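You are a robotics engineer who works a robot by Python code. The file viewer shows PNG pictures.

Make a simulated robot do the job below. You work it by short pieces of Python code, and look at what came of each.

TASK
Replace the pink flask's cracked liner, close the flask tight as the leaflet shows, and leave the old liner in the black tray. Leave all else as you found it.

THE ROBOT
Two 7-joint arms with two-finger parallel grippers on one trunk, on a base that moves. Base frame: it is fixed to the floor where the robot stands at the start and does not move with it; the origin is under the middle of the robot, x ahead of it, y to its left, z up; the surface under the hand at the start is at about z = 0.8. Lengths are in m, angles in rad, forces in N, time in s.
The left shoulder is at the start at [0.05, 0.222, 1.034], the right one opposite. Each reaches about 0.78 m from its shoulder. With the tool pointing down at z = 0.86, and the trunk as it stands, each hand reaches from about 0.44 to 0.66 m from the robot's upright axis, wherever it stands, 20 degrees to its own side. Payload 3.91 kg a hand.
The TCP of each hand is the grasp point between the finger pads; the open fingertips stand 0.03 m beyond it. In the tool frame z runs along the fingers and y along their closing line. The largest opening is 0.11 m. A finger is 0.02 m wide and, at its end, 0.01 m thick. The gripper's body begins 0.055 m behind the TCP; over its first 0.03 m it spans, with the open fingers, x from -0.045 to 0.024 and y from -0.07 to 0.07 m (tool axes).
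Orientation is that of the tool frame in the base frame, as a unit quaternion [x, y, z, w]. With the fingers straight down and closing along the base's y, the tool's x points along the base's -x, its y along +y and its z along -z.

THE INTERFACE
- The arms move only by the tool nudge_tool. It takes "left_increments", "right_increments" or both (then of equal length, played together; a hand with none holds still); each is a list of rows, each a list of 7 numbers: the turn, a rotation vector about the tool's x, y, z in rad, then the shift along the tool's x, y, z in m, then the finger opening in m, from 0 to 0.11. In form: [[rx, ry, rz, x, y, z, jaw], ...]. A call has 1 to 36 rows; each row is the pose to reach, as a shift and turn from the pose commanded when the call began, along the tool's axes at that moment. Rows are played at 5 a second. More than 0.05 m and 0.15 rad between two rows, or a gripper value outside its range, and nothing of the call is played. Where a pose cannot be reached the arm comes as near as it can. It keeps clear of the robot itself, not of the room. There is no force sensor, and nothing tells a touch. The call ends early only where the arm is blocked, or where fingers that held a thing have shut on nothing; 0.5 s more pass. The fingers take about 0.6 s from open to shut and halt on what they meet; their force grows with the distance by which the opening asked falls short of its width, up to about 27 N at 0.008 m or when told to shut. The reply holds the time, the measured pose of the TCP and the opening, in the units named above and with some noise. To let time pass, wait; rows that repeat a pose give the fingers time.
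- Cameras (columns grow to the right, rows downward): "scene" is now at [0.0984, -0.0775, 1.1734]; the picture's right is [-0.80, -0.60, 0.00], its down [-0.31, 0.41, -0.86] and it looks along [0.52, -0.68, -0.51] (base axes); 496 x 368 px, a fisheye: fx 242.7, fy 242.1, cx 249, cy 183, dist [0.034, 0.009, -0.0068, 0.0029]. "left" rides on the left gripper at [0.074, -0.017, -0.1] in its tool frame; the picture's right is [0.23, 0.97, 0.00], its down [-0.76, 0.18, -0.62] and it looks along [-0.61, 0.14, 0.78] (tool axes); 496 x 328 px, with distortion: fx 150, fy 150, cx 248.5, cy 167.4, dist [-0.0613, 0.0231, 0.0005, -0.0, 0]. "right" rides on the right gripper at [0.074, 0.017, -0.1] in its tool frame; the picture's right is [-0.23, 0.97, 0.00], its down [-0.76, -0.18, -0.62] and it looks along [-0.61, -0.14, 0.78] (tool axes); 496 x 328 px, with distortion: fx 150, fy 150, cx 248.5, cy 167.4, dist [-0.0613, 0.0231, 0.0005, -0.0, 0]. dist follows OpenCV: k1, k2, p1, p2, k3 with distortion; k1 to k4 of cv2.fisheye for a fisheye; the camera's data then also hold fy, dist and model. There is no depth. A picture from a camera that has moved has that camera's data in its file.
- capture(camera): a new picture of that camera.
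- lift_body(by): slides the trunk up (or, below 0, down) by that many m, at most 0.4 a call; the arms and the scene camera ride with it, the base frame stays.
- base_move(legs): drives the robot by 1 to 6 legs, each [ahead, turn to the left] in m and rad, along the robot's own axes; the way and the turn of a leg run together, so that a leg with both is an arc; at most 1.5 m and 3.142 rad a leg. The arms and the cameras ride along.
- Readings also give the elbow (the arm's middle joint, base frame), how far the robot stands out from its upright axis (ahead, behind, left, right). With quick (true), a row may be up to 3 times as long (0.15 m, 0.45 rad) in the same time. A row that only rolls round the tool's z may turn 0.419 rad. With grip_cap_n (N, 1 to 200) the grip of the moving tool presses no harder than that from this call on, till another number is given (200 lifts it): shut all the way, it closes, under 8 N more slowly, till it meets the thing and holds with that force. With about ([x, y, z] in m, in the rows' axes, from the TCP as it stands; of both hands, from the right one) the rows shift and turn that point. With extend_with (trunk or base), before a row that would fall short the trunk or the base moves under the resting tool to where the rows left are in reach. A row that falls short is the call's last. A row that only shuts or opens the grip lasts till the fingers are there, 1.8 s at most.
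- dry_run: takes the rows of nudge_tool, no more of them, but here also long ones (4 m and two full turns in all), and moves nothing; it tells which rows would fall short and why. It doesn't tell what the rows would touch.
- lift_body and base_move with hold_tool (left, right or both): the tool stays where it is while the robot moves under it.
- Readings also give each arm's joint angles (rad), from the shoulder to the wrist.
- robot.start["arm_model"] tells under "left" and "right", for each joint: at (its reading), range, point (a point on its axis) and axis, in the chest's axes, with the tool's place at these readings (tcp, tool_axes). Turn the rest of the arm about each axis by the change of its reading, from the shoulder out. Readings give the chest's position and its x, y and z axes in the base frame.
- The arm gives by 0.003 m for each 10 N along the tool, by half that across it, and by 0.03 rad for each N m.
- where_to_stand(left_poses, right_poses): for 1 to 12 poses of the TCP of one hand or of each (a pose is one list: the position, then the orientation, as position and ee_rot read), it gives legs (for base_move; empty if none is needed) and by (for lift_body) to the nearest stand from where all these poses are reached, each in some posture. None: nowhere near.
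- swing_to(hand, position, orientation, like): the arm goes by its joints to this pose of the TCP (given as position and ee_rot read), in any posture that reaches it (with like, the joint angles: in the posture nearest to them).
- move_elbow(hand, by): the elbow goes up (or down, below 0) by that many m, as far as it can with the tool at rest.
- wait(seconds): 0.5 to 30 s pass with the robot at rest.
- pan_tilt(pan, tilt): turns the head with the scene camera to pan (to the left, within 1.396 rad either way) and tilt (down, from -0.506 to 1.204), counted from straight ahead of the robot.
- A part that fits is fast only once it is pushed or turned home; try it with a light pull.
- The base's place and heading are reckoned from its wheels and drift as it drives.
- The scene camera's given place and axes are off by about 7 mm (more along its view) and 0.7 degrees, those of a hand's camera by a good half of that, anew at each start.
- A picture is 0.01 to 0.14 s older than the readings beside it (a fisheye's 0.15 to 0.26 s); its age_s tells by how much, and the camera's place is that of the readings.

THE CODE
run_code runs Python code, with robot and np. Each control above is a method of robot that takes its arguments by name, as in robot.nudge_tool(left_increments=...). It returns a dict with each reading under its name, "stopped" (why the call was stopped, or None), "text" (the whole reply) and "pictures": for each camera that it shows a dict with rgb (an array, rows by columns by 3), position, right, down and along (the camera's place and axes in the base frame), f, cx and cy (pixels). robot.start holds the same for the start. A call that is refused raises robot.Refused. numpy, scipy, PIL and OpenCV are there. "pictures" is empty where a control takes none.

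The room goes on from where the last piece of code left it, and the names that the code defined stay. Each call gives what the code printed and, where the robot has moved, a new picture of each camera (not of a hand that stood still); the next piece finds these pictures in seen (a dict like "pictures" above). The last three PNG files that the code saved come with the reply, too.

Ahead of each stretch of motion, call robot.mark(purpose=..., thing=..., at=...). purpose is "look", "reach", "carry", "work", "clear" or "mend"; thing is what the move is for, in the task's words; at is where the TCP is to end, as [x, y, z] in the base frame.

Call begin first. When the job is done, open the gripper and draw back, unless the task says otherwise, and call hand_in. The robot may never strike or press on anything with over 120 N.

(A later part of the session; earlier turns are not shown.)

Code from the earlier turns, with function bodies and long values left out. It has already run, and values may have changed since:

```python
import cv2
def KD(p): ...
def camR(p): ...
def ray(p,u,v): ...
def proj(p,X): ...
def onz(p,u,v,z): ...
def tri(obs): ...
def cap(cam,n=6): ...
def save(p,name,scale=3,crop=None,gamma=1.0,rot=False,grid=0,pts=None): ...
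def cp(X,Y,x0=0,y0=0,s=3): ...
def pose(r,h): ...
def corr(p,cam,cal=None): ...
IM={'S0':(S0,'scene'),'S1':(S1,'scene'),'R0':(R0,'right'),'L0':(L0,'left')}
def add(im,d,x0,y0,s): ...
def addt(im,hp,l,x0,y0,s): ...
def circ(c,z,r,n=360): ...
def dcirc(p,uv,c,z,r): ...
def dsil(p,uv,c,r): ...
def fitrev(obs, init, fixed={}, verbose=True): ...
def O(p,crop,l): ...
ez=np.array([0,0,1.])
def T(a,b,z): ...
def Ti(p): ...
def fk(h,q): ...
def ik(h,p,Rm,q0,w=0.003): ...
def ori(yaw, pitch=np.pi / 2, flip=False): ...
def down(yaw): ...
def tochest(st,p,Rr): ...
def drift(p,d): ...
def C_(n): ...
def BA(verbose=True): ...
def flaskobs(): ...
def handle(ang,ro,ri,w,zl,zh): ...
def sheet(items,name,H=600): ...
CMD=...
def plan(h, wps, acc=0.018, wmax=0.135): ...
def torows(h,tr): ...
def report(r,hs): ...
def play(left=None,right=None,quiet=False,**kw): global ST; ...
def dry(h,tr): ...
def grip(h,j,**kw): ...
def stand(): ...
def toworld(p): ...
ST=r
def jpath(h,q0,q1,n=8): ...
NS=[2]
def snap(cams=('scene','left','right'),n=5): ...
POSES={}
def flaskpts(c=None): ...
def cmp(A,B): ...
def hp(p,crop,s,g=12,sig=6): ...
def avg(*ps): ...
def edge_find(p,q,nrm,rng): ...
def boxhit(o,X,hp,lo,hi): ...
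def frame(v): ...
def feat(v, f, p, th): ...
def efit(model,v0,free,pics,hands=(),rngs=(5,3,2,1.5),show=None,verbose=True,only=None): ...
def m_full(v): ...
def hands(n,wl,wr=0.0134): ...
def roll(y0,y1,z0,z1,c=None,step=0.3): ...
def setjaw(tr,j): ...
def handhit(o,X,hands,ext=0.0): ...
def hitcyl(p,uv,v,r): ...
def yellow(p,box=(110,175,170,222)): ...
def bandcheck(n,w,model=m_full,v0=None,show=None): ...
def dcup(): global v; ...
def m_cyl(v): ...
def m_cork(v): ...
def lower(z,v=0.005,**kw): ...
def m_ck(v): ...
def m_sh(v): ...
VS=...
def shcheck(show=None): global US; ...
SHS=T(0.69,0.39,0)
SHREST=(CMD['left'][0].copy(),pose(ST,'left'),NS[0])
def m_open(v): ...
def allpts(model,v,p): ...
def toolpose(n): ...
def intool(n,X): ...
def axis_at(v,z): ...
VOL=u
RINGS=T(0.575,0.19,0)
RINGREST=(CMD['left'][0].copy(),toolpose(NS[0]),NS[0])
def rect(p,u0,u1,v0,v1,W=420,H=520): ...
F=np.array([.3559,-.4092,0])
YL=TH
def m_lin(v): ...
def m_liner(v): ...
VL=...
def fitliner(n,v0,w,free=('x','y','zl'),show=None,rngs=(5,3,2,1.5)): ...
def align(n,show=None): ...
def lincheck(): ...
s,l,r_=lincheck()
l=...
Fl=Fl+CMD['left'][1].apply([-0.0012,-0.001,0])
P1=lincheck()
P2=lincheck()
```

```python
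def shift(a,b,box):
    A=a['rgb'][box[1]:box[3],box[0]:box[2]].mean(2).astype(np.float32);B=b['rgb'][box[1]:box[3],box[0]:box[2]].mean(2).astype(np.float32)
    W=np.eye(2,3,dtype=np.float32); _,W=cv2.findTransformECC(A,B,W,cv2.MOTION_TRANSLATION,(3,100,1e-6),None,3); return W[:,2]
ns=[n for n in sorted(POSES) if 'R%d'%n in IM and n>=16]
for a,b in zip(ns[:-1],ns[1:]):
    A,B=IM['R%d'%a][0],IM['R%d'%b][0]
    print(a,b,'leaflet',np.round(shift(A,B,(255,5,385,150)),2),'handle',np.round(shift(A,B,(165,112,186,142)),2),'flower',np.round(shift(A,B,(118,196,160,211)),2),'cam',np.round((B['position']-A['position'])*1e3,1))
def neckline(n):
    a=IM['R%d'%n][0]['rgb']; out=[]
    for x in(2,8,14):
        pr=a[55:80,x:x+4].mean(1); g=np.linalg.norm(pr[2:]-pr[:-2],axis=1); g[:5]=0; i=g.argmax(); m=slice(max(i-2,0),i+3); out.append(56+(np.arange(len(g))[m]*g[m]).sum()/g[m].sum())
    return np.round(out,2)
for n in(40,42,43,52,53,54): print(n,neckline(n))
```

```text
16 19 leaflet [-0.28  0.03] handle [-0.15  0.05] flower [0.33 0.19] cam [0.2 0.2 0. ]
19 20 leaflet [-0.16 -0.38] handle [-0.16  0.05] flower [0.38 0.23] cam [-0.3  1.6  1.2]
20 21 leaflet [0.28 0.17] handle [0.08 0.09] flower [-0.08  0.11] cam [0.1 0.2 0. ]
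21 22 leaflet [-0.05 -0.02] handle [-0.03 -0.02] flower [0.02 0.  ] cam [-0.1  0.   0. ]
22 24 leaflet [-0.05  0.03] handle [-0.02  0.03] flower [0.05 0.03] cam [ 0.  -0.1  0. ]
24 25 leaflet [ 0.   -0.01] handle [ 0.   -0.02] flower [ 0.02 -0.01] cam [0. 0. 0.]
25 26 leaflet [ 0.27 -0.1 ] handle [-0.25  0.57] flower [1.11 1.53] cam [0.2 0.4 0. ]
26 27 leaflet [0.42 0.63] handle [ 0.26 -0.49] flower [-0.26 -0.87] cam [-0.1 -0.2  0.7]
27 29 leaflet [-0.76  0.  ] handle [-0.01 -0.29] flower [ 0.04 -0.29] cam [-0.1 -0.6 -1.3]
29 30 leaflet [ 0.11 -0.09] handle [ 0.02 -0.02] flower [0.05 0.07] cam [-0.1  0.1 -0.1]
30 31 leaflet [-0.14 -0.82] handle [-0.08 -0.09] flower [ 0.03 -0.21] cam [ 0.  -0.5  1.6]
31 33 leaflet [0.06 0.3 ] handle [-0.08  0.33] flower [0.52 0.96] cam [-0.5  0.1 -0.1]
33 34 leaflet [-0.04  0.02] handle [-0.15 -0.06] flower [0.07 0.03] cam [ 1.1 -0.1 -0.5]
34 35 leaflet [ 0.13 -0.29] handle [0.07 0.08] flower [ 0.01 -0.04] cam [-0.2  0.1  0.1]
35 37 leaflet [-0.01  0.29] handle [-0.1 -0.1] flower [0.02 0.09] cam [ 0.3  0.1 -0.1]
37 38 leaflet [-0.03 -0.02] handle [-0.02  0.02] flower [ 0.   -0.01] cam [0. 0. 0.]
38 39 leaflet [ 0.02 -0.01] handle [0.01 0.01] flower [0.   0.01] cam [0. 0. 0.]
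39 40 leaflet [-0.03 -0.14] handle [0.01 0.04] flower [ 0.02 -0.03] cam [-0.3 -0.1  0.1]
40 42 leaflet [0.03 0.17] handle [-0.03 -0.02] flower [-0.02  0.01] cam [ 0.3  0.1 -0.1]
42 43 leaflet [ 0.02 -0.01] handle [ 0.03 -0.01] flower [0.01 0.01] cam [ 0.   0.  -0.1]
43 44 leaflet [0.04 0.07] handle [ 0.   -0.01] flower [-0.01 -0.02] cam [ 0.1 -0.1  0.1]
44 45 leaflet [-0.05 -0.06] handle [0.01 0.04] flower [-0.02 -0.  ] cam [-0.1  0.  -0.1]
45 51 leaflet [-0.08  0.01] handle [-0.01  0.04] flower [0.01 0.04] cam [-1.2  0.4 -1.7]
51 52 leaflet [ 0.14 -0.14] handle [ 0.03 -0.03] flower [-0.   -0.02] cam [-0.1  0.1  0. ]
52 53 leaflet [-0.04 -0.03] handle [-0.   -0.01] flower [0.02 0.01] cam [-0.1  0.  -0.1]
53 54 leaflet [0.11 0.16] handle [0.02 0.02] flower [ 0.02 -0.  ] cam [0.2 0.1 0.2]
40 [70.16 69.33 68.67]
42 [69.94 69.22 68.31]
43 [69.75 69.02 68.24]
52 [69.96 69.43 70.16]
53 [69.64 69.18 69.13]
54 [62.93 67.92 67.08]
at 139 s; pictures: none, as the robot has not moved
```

```python
robot.mark(purpose='work',thing="new liner",at=(F+ez*1.039).tolist())
Fl=Fl+CMD['left'][1].apply([-0.0006,-0.0001,0])
up=plan('left',[dict(p=Fl+ez*1.08,v=0.018)]); c0=list(CMD['left']); CMD['left']=list(up[-1])
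dn=plan('left',[dict(p=Fl+ez*1.05,v=0.015),dict(p=Fl+ez*1.036,v=0.004)]); CMD['left']=c0
play(left=up+dn)
P1=lincheck(); print(neckline(NS[0]))
sheet([(C_('R42'),(0,20,130,120),None),(P1[2],(0,20,130,120),None)],'a.png',550)
```

```text
["left joints allow a turn about the tool's z of: [1.571, -4.712]"]
left t 141.7 pos [ 0.3563 -0.4095  1.0388] err mm [-0.3 -1.2  2.8] rot err [-0.    -0.002  0.001] w 0.0355 q [1.857, 0.241, -1.885, 1.564, -1.288, 1.34, -1.396] chest z 1.213
snap 55
lag [-0.0006 -0.0013  0.003 ] rim in tool [0.0007 0.0004 0.0485] mouth in tool [0.0005 0.0006 0.0014]
[69.73 68.89 68.33]
at 142 s; pictures: scene, a.png
```

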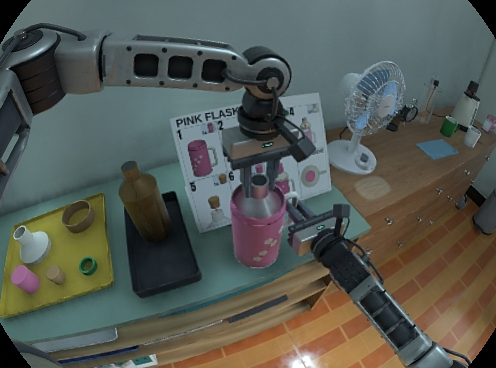

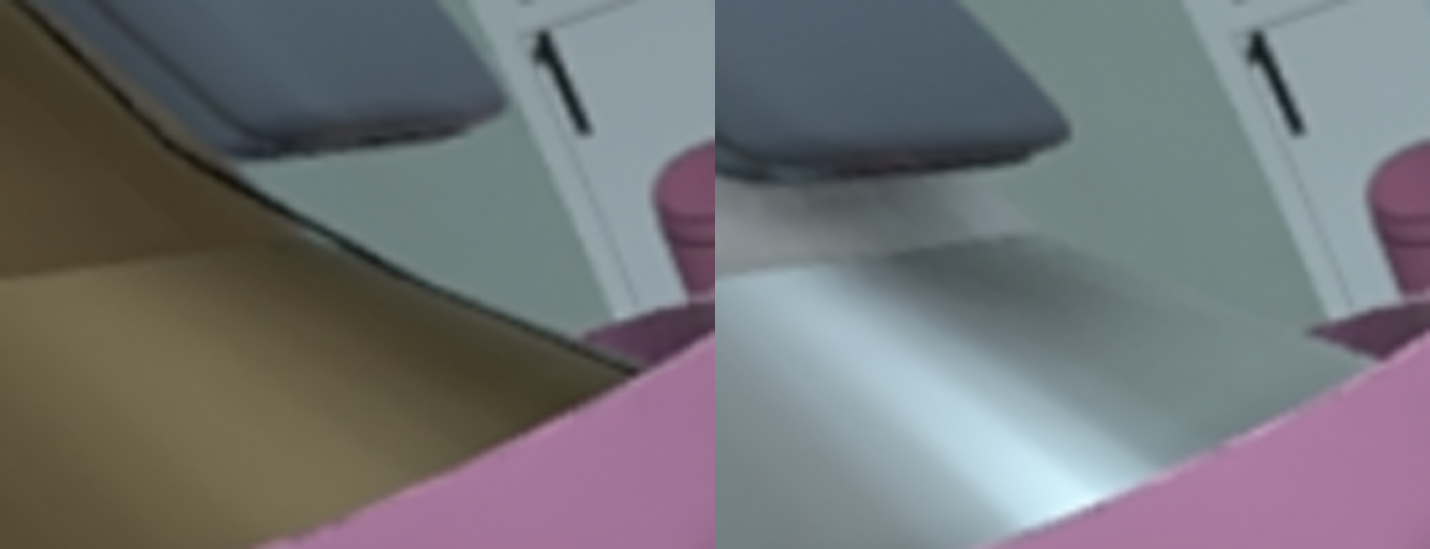

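```python
robot.mark(purpose='clear',thing="new liner",at=(F+ez*1.12).tolist())
play(left=[(Fl+ez*1.0395,down(YL),0.0),(Fl+ez*1.0395,down(YL),0.062)],quiet=True)
lincheck(); print(neckline(NS[0]))
pr=RINGREST[0]+ez*0.002
robot.mark(purpose='reach',thing="green seal",at=pr.tolist())
tr=plan('left',[dict(p=Fl+ez*1.125,v=0.03,blend=0.03),dict(p=T(0.49,-0.03,1.11),R=down(-0.25),blend=0.08),dict(p=RINGS+ez*0.94,R=down(0.0),jaw=0.07,blend=0.05),dict(p=pr,v=0.022)])
dry('left',tr); play(left=tr)
def m_ring(v):
    z0=v['zb'];z1=z0+v['h']
    return {'lo':('c',z0,v['r']),'hi':('c',z1,v['r']),'hin':('c',z1,v['ri']),'lin':('c',z0,v['ri'])},[(z0,v['r']),(z1,v['r'])]
def fitring(n,w,free=('x','y','zb'),show=None,dz=0.033):
    tp=toolpose(n)[0]; u=efit(m_ring,dict(VR,x=tp[0],y=tp[1],zb=tp[2]-dz,zp=tp[2]-dz),list(free),[C_('L%d'%n)],hands(n,w),rngs=(3,2,1.5),only=[['lo','hi','hin']],show=show)
    d=intool(n,axis_at(u,u['zb'])); print(n,'ring bottom in tool',d); return u,d
VR=dict(r=.025,ri=.0198,h=.015)
u,d=fitring(40,.0485,('x','y','zb','ri')); VR['ri']=u['ri']
s,l=snap(('scene','left')); u,d=fitring(NS[0],.07,show='a.png')
save(s,'b.png',10,(210,150,310,250),0.8,grid=10)
```

```text
["left joints allow a turn about the tool's z of: [1.571, -4.712]"]
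snap 56
lag [-0.0015 -0.0013 -0.001 ] rim in tool [-0.0002  0.0003  0.0475] mouth in tool [-0.0019  0.0012  0.0007]
[69.97 69.28 68.73]
21 rows: every row is in reach
["left joints allow a turn about the tool's z of: [1.047, -4.712]"]
left t 147.1 pos [ 0.6038 -0.0418  0.8392] err mm [-0.5 -1.9 -0.6] rot err [-0.002  0.    -0.   ] w 0.0706 q [1.6, 1.468, -2.255, 1.824, -1.754, 0.939, -1.845] chest z 1.2139
{'x': 0.6043, 'y': -0.0422, 'zb': 0.8027, 'ri': 0.0193} n 280 med 0.12
40 ring bottom in tool [-0.001   0.0008  0.0352]
snap 57
{'x': 0.6069, 'y': -0.0422, 'zb': 0.8026} n 290 med 0.1
57 ring bottom in tool [-0.0019 -0.0009  0.0359]
at 147 s; pictures: scene, left, a.png, b.png
```

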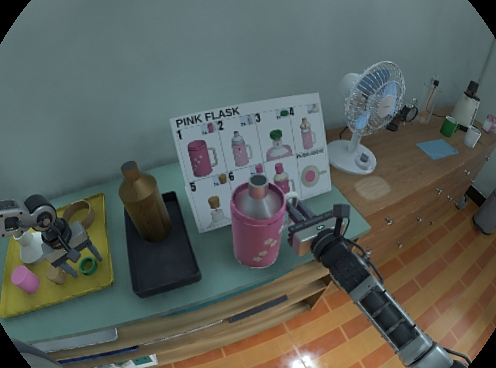

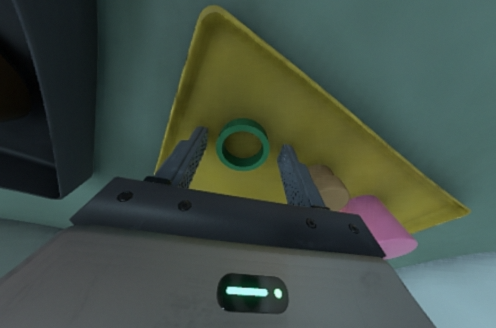

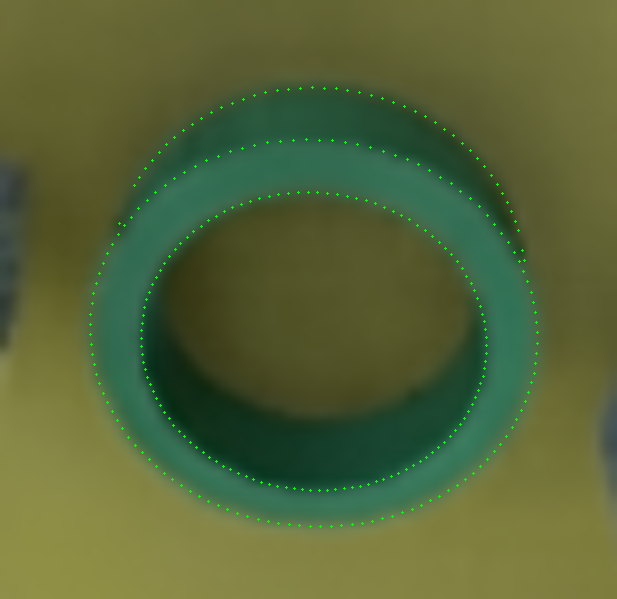

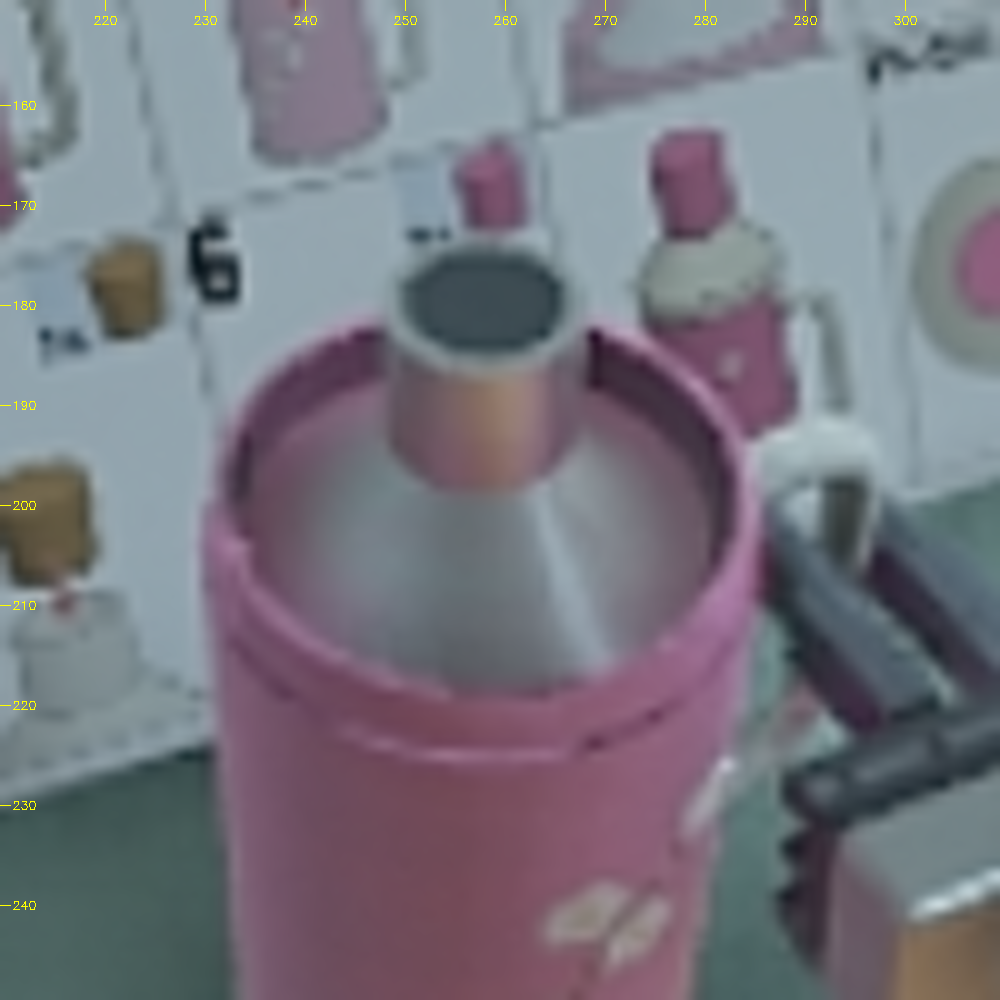

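```python
pg=CMD['left'][0]+CMD['left'][1].apply([-0.0017,-0.0013,0.0007])
play(left=[(pg,down(0),0.064),(pg,down(0),0.0)],grip_cap_n=16)
assert 0.046<ST['left_width']<0.051
Fm=Fl+down(YL).apply([-0.0015,0.0005,0])
robot.mark(purpose='carry',thing="green seal",at=(F+ez*1.039).tolist())
tr=plan('left',[dict(p=pg+ez*0.10,blend=0.05),dict(p=T(0.485,-0.02,1.11),R=down(-0.25),blend=0.08),dict(p=Fm+ez*1.125,R=down(YL),blend=0.025),dict(p=Fm+ez*1.0795,v=0.015)])
dry('left',tr); play(left=tr)
s,l,r_=snap(); n=NS[0]; u,d=fitring(n,.0485)
save(l,'a.png',12,(200,85,295,180),0.8,grid=10)
save(s,'b.png',10,(215,135,305,235),0.8,grid=10)
```

```text
["left joints allow a turn about the tool's z of: [1.047, -4.712]"]
left t 148.2 pos [ 0.606  -0.0418  0.8368] err mm [ 0.  -0.6 -2.3] rot err [0.    0.002 0.   ] w 0.0484 q [1.506, 1.466, -2.152, 1.813, -1.754, 0.949, -1.854] chest z 1.2135
19 rows: every row is in reach
["left joints allow a turn about the tool's z of: [1.571, -4.887]"]
left t 152.5 pos [ 0.3566 -0.4095  1.0778] err mm [-1.6 -1.1 -1.7] rot err [ 0.002 -0.     0.003] w 0.0486 q [1.806, 0.271, -1.696, 1.548, -1.34, 1.518, -1.388] chest z 1.2137
snap 58
{'x': 0.3562, 'y': -0.4083, 'zb': 1.0431} n 263 med 0.11
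58 ring bottom in tool [0.0006 0.0008 0.035 ]
at 152 s; pictures: scene, left, a.png, b.png
```

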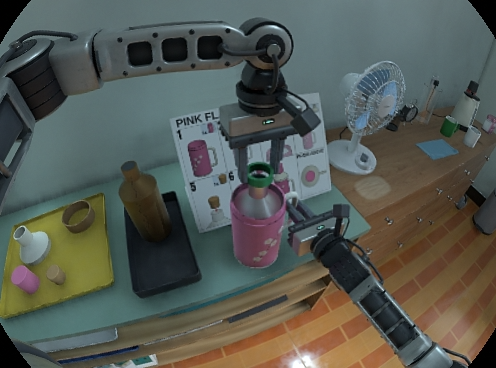

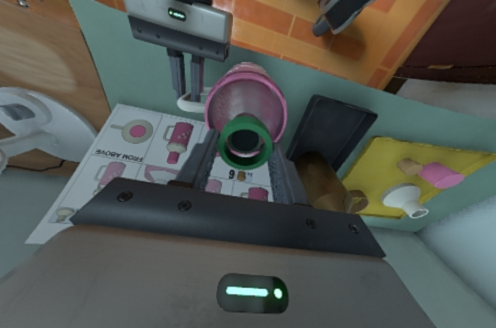

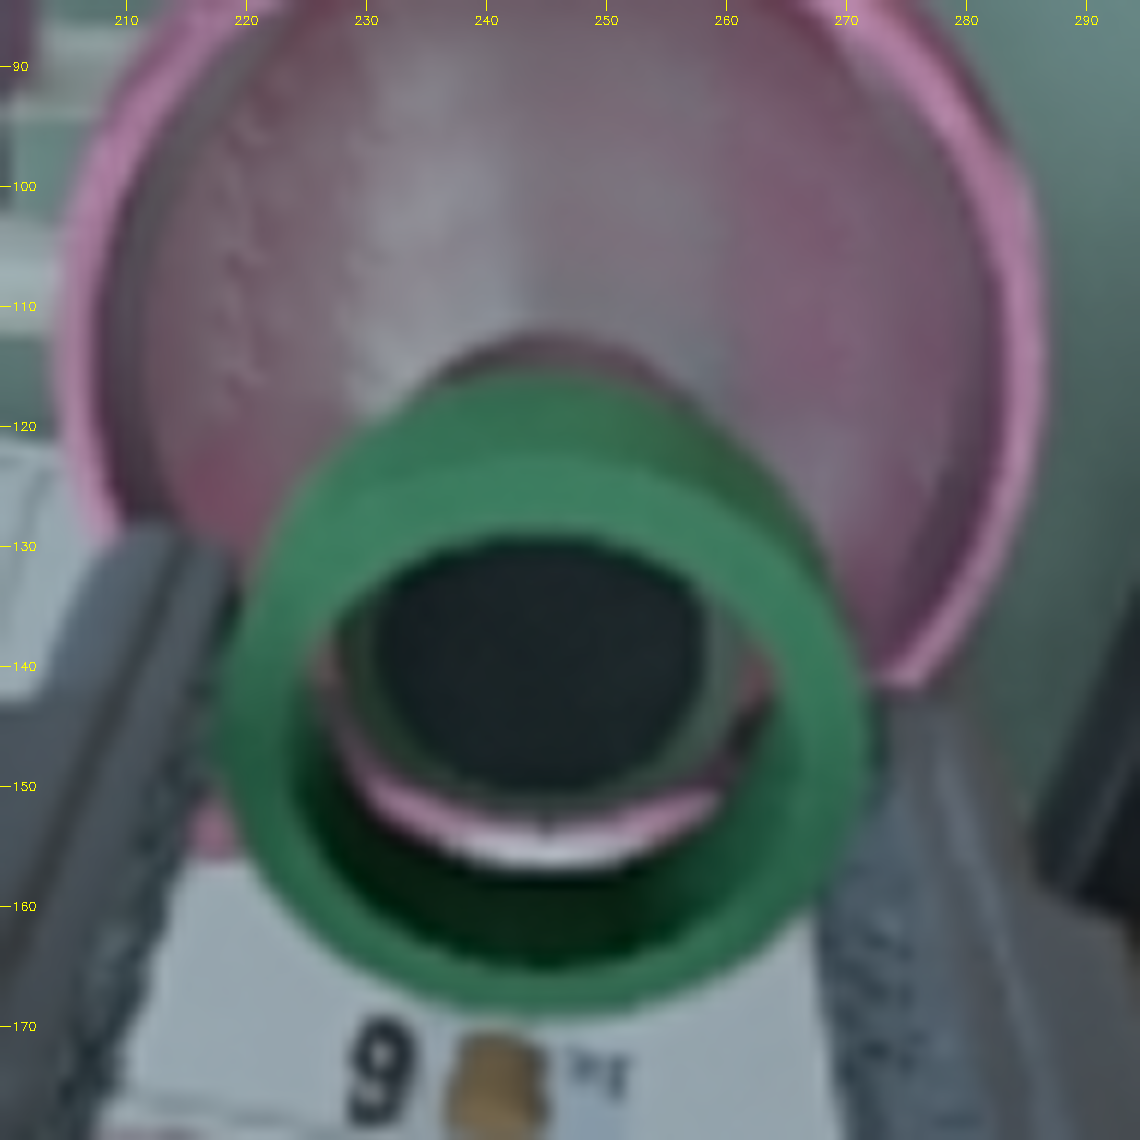

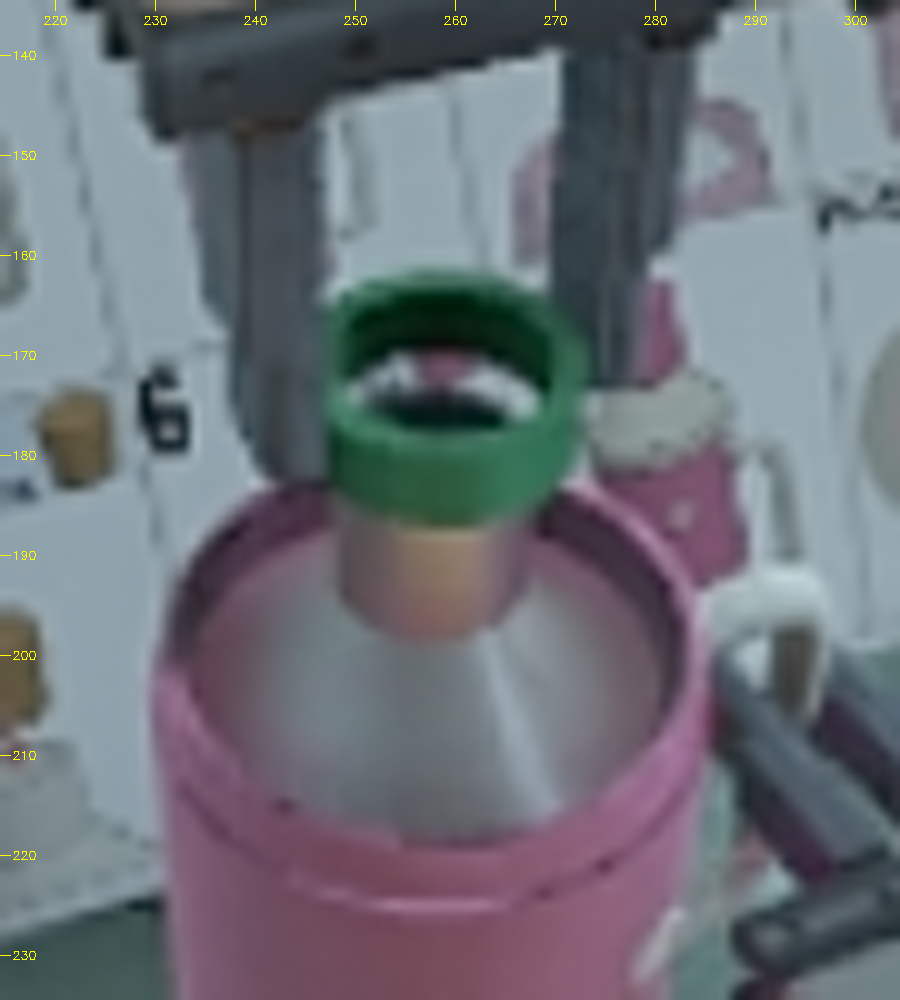

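```python
w=fitrev(O(l,(200,85,12),[('z','r',[(374,650),(395,722),(460,778),(540,793),(620,777),(680,722),(706,640)])]),dict(x=.357,y=-.408),dict(z=1.0372,r=.0143))
print('mouth',intool(n,[w['x'],w['y'],1.0372]))
u=efit(m_lin,dict(VOL,zl=1.036),['x','y','dz'],[l],hands(n,.0485),rngs=(2.5,1.5,1.5),only=[['ti','body','bot']]); print('rim',intool(n,axis_at(u,u['zt'])))
fitring(38,.0485);fitring(39,.0485)
```

```text
{'x': 0.3571, 'y': -0.4092} res [ 0.1 -0.2 -0.2  0.2 -0.   0.1 -0.2]
mouth [-0.0005  0.0003  0.0409]
{'x': 0.3553, 'y': -0.4092, 'dz': 0.0003} n 226 med 0.17
rim [ 0.0011 -0.0005  0.0869]
{'x': 0.3545, 'y': -0.4084, 'zb': 1.0106} n 178 med 0.42
38 ring bottom in tool [0.0022 0.0001 0.0266]
{'x': 0.3571, 'y': -0.4097, 'zb': 1.0138} n 235 med 0.25
39 ring bottom in tool [-0.001   0.0009  0.0355]
at 152 s; pictures: none, as the robot has not moved
```

```python
Fm=Fm+CMD['left'][1].apply([-0.001,-0.0005,0])
robot.mark(purpose='work',thing="green seal",at=(F+ez*1.039).tolist())
play(left=plan('left',[dict(p=Fm+ez*1.078,v=0.002),dict(p=Fm+ez*1.066,v=0.005)]))
assert ST['left_position'][2]-1.066<0.001
play(left=plan('left',[dict(p=Fm+ez*1.046,v=0.01),dict(p=Fm+ez*1.0385,v=0.004)]))
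s,l,r_=snap(); n=NS[0]; print(toolpose(n)[0]-CMD['left'][0])
sheet([(C_('R38'),(0,0,160,140),None),(r_,(0,0,160,140),None)],'a.png',600)
sheet([(C_('L38'),(185,55,305,185),None),(l,(185,55,305,185),None)],'b.png',700)
```

```text
["left joints allow a turn about the tool's z of: [1.571, -4.887]"]
left t 153.8 pos [ 0.3581 -0.41    1.0642] err mm [-0.8 -0.8 -1.8] rot err [ 0.004 -0.001  0.003] w 0.0486 q [1.784, 0.274, -1.71, 1.552, -1.361, 1.497, -1.388] chest z 1.2137
["left joints allow a turn about the tool's z of: [1.571, -4.712]"]
left t 154.9 pos [ 0.3574 -0.4107  1.0384] err mm [-1.5 -1.5 -0.1] rot err [ 0.004 -0.003  0.003] w 0.0486 q [1.74, 0.265, -1.738, 1.552, -1.403, 1.456, -1.382] chest z 1.2137
snap 59
[-0.0007 -0.0029 -0.0007]
at 155 s; pictures: scene, left, a.png, b.png
```

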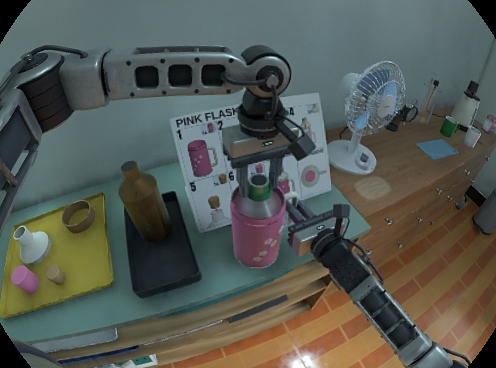

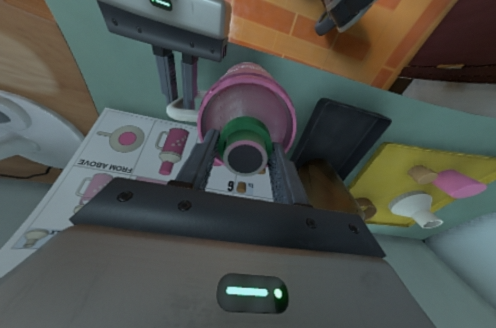

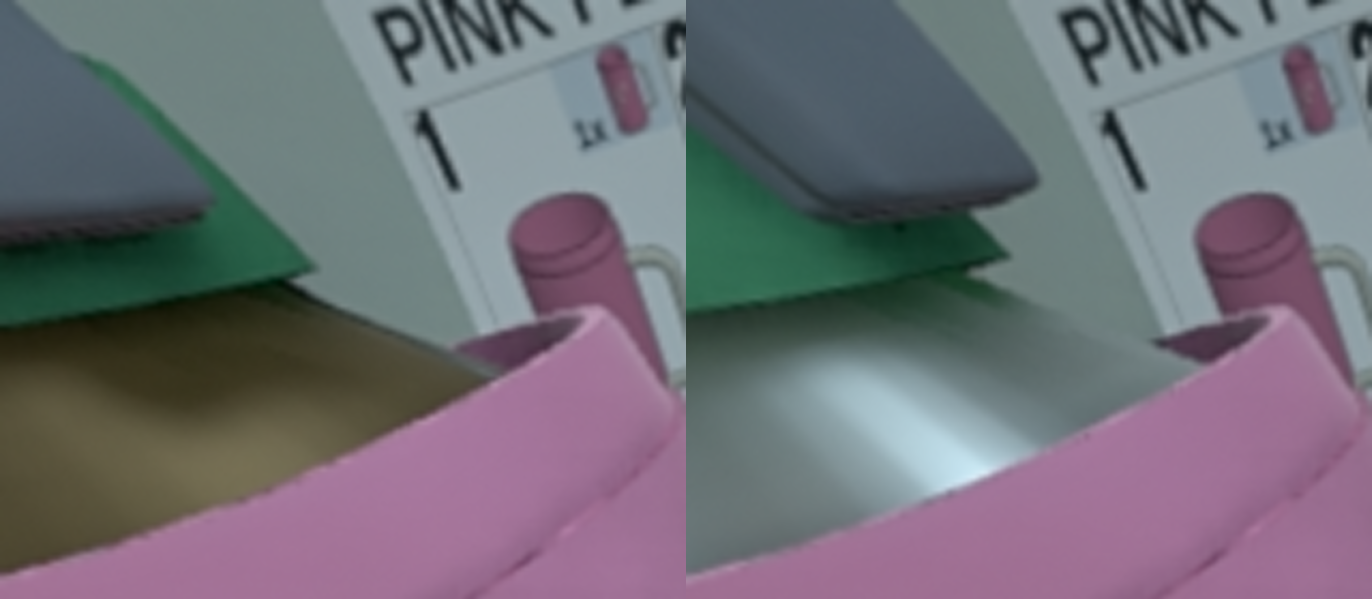

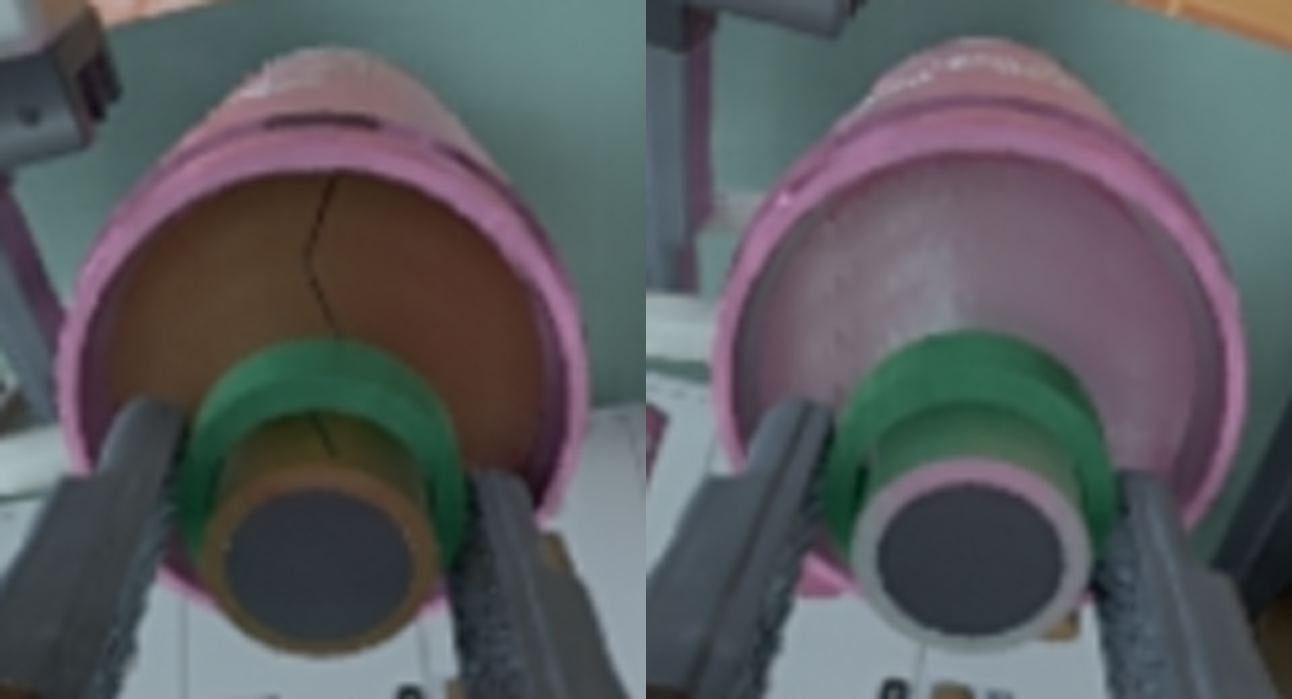

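```python
def ringline(n):
    a=IM['R%d'%n][0]['rgb']; out=[]
    for x in(2,20,40,64):
        pr=a[55:85,x:x+4].mean(1); gr=(pr[:,1]-pr[:,0])/(pr[:,1]+pr[:,0]); g=gr[:-2]-gr[2:]; i=g.argmax(); m=slice(max(i-2,0),i+3); g=np.maximum(g,0); out.append(56+(np.arange(len(g))[m]*g[m]).sum()/g[m].sum())
    return np.round(out,2)
Fm=Fm+CMD['left'][1].apply([0.0008,0.0003,0])
play(left=plan('left',[dict(p=Fm+ez*1.0355,v=0.003)]))
s,l,r_=snap(); n=NS[0]; print(toolpose(n)[0]-CMD['left'][0])
for k in(35,37,38,59,n): print(k,ringline(k))
sheet([(C_('R38'),(0,0,160,140),None),(r_,(0,0,160,140),None)],'a.png',600)
sheet([(C_('L59'),(185,55,305,185),None),(l,(185,55,305,185),None)],'b.png',700)
```

```text
["left joints allow a turn about the tool's z of: [1.571, -4.712]"]
left t 155.6 pos [ 0.3571 -0.4095  1.0378] err mm [-1.2 -0.9  2.3] rot err [ 0.003 -0.005  0.001] w 0.0486 q [1.738, 0.269, -1.74, 1.559, -1.408, 1.454, -1.377] chest z 1.2137
snap 60
[-0.0004 -0.0007  0.0005]
35 [77.09 74.56 71.2  67.49]
37 [76.02 73.79 70.4  67.72]
38 [76.23 74.08 70.57 67.47]
59 [73.42 71.16 68.57 61.78]
60 [79.   76.11 72.36 62.52]
at 156 s; pictures: scene, a.png, b.png
```

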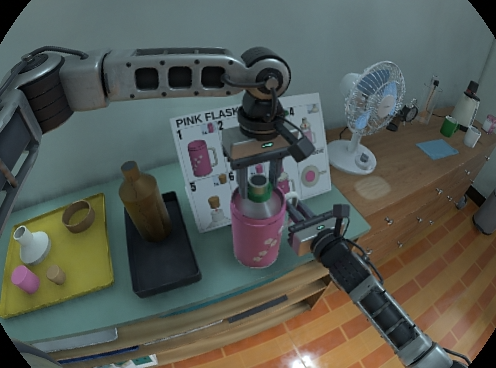

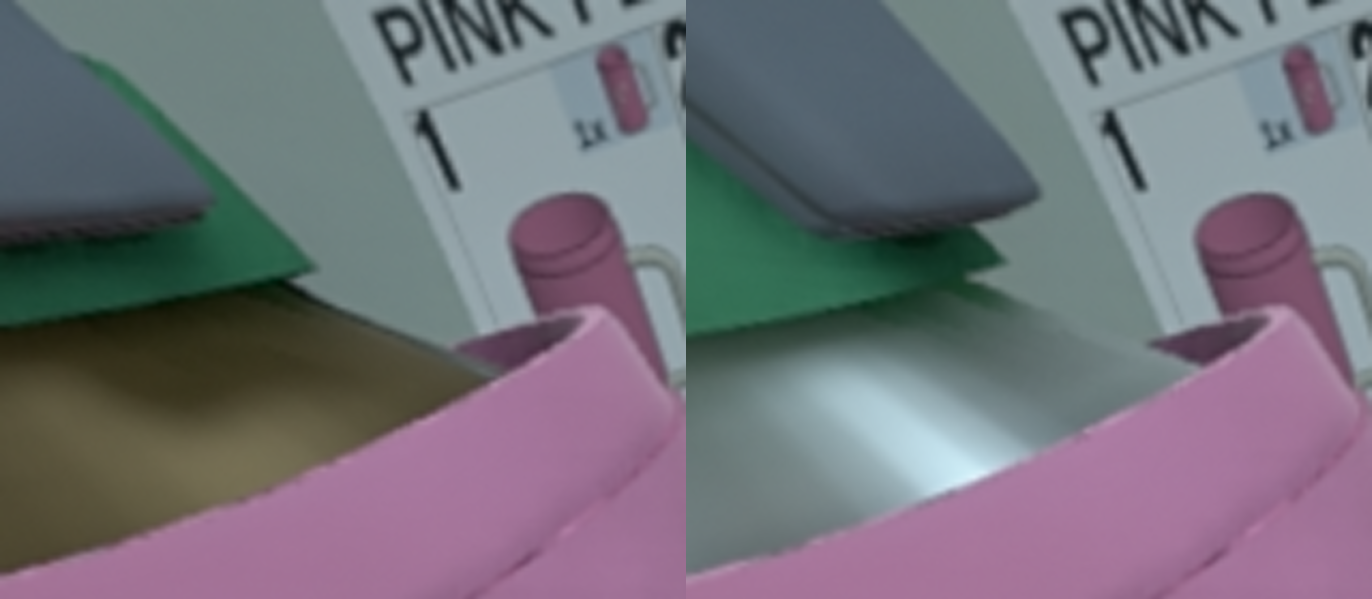

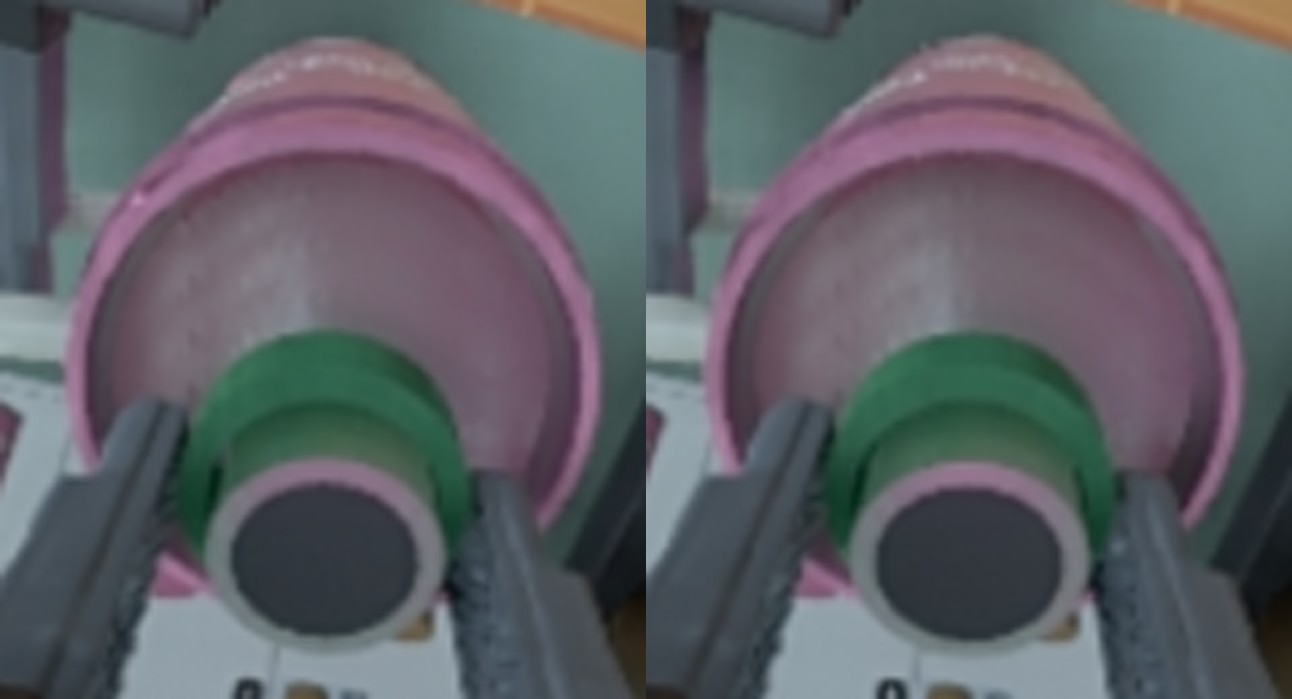

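```python
robot.mark(purpose='clear',thing="green seal",at=(F+ez*1.12).tolist())
play(left=[(Fm+ez*1.038,down(YL),0.0),(Fm+ez*1.038,down(YL),0.072)],quiet=True)
s,l,r_=lincheck(); rl=ringline(NS[0]); print(rl)
sheet([(C_('R37'),(0,0,160,140),None),(r_,(0,0,160,140),None)],'a.png',600)
assert abs(rl[1]-74)<4
ps=SHREST[0]+ez*0.0022; YP=1.9
robot.mark(purpose='reach',thing="flask's shoulder",at=ps.tolist())
tr=plan('left',[dict(p=Fm+ez*1.125,v=0.03,blend=0.03),dict(p=T(0.50,-0.03,1.12),R=down(0.25),blend=0.08),dict(p=T(0.56,0.17,1.07),R=down(0.95),blend=0.08),dict(p=SHS+ez*0.985,R=down(YP-0.1),blend=0.04),dict(p=ps,R=down(YP),v=0.022)])
dry('left',tr); play(left=tr,grip_cap_n=200)
s,l,r_=snap(); n=NS[0]; print(ringline(n))
def m_shp(v):
    s=v['ds']
    fs={'b1':('c',v['z1']+s,v['rs']),'b2':('c',v['z2']+s,v['rs']),'n2':('c',v['zn2']+s,v['rn']),'ni':('c',v['zn2']+s,v['ri'])}
    return fs,[(v['z1']+s,v['rs']),(v['z2']+s,v['rs']),(v['zn1']+s,v['rn']),(v['zn2']+s,v['rn'])]
def fitsh(n,w,show=None):
    tp=toolpose(n)[0]; u=dict(VS,ds=tp[2]-1.059,x=tp[0],y=tp[1],tx=0,ty=0,zp=tp[2])
    u=efit(m_shp,u,['x','y','ds'],[C_('L%d'%n)],hands(n,w),rngs=(5,3),only=[['b2']],verbose=False)
    u=efit(m_shp,u,['x','y','ds','tx','ty'],[C_('L%d'%n)],hands(n,w),rngs=(2.5,2,1.5),only=[['b2','ni']],verbose=False,show=show)
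    a,b=intool(n,axis_at(u,1.045+u['ds'])),intool(n,axis_at(u,.9755+u['ds'])); print(n,'shoulder neck',a,'rim',b); return u,a,b
u,a,b=fitsh(n,.072,'b.png')
save(s,'c.png',10,(210,150,310,250),0.8,grid=10)
```

```text
["left joints allow a turn about the tool's z of: [1.571, -4.712]"]
snap 61
lag [-0.0018  0.0004 -0.0031] rim in tool [0.0016 0.     0.0455] mouth in tool [-0.0001  0.0009 -0.0012]
[78.78 75.89 72.25 62.59]
25 rows: every row is in reach
["left joints allow a turn about the tool's z of: [2.094, -3.84]"]
left t 161.7 pos [0.7856 0.1019 0.8894] err mm [-0.4 -0.4 -1.3] rot err [ 0.001  0.002 -0.005] w 0.0724 q [1.503, 1.421, -2.072, 0.93, -1.216, 1.121, -0.937] chest z 1.2122
snap 62
[78.83 75.83 72.21 68.81]
62 shoulder neck [0.0008 0.0009 0.0137] rim [0.0004 0.0007 0.0832]
at 162 s; pictures: scene, left, a.png, b.png, c.png
```

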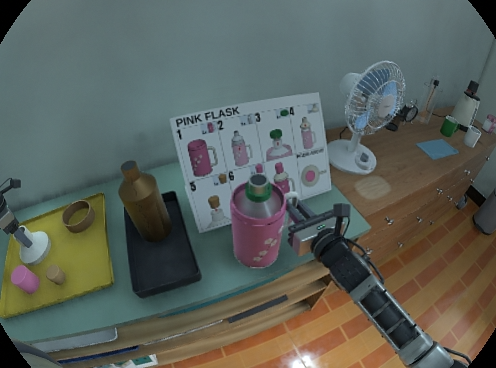

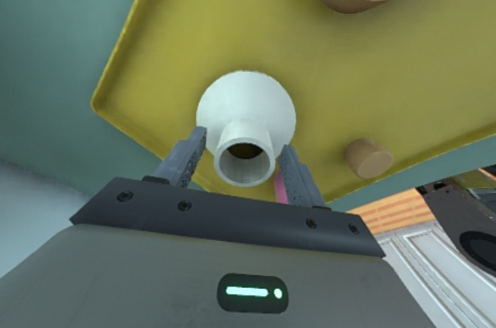

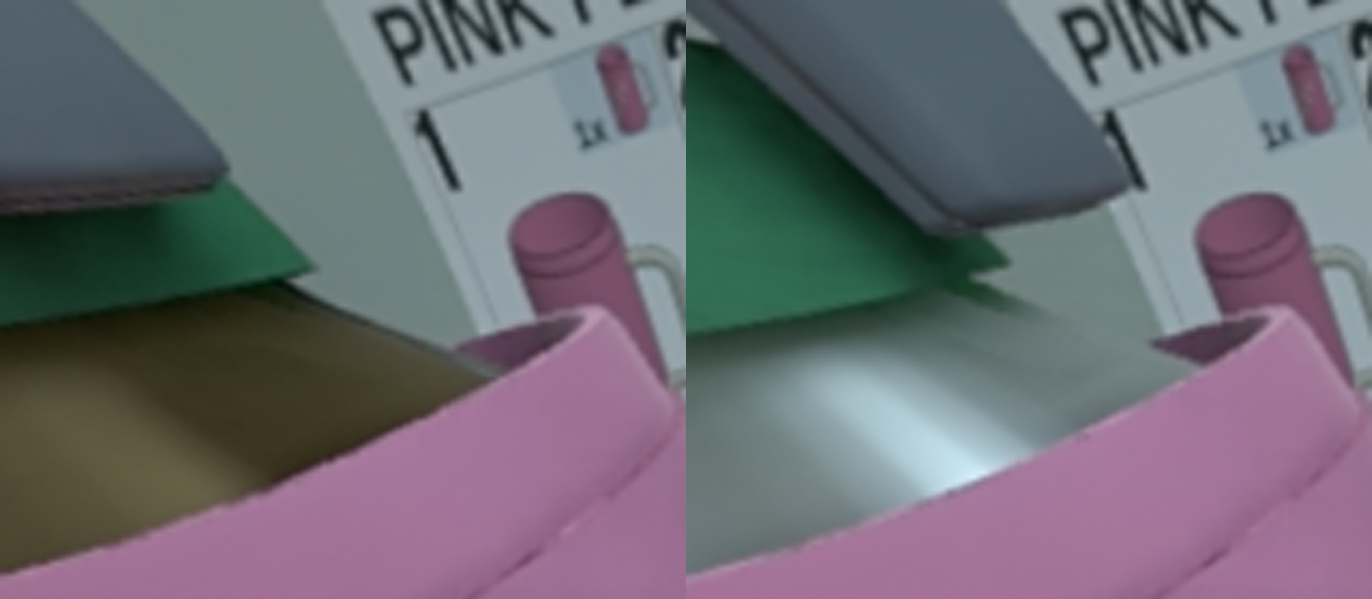

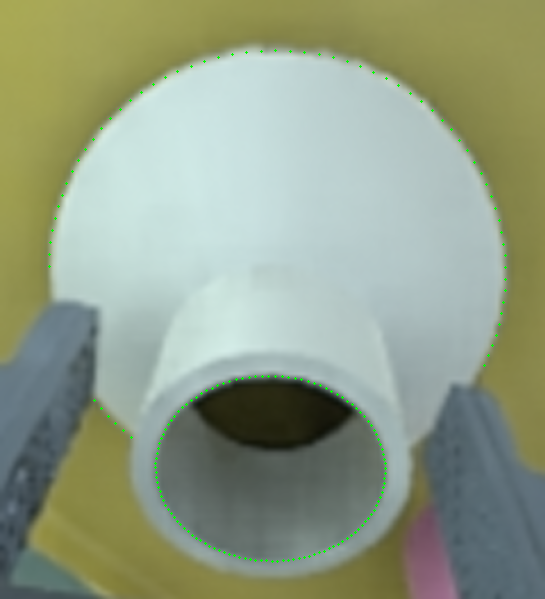

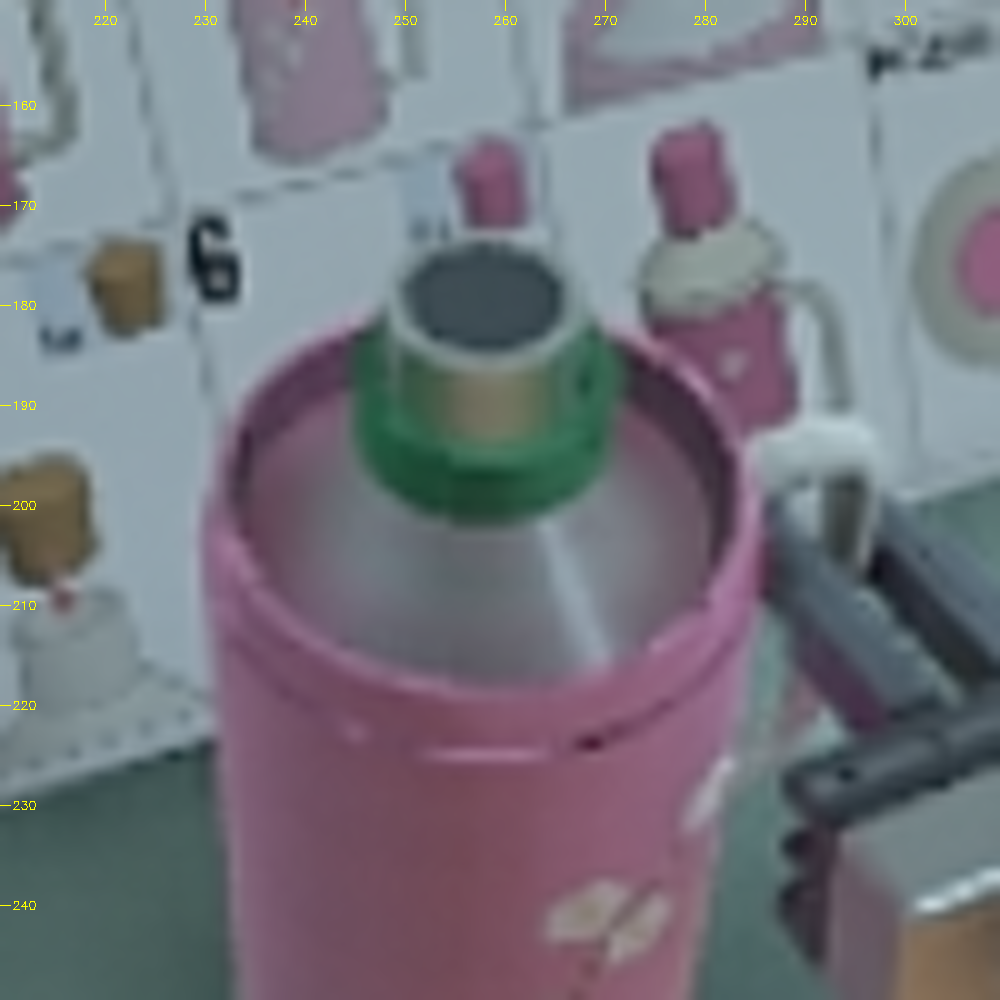

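```python
grip('left',0.0); assert 0.046<ST['left_width']<0.05
Fs=np.array([0.3559,-0.4066,0]); YT=3.9
robot.mark(purpose='carry',thing="flask's shoulder",at=(F+ez*1.068).tolist())
tr=plan('left',[dict(p=SHS+ez*1.01,R=down(YP+0.05),blend=0.04,v=0.035),dict(p=T(0.53,0.17,1.13),R=down(2.7),blend=0.08),dict(p=T(0.49,-0.04,1.165),R=down(3.3),blend=0.08),dict(p=Fs+ez*1.165,R=down(YT-0.03),blend=0.025),dict(p=Fs+ez*1.0815,R=down(YT),v=0.02)])
dry('left',tr); play(left=tr)
s,l,r_=snap(); n=NS[0]; u,a,b=fitsh(n,.0485); print(toolpose(n)[0]-CMD['left'][0])
sheet([(C_('R33'),(0,0,190,200),None),(r_,(0,0,190,200),None)],'a.png',760)
sheet([(C_('L31'),(185,50,305,130),None),(l,(185,50,305,130),None)],'b.png',500)
save(s,'c.png',10,(215,145,305,245),0.8,grid=10)
```

```text
["left joints allow a turn about the tool's z of: [2.094, -3.84]"]
left t 162.8 pos [0.7855 0.1021 0.8896] err mm [-0.5 -0.2 -1.1] rot err [0.003 0.    0.002] w 0.048 q [1.503, 1.422, -2.07, 0.932, -1.218, 1.121, -0.927] chest z 1.2122
26 rows: every row is in reach
["left joints allow a turn about the tool's z of: [5.934, -0.175]"]
left t 168.4 pos [ 0.3556 -0.4057  1.0802] err mm [-0.3  0.9 -1.3] rot err [ 0.    -0.    -0.007] w 0.048 q [1.901, 0.264, -1.806, 1.567, -1.251, 1.431, 2.878] chest z 1.2123
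snap 63
63 shoulder neck [0.0015 0.0004 0.0138] rim [0.0011 0.0002 0.0833]
[ 0.0006 -0.0009 -0.0023]
at 168 s; pictures: scene, left, a.png, b.png, c.png
```

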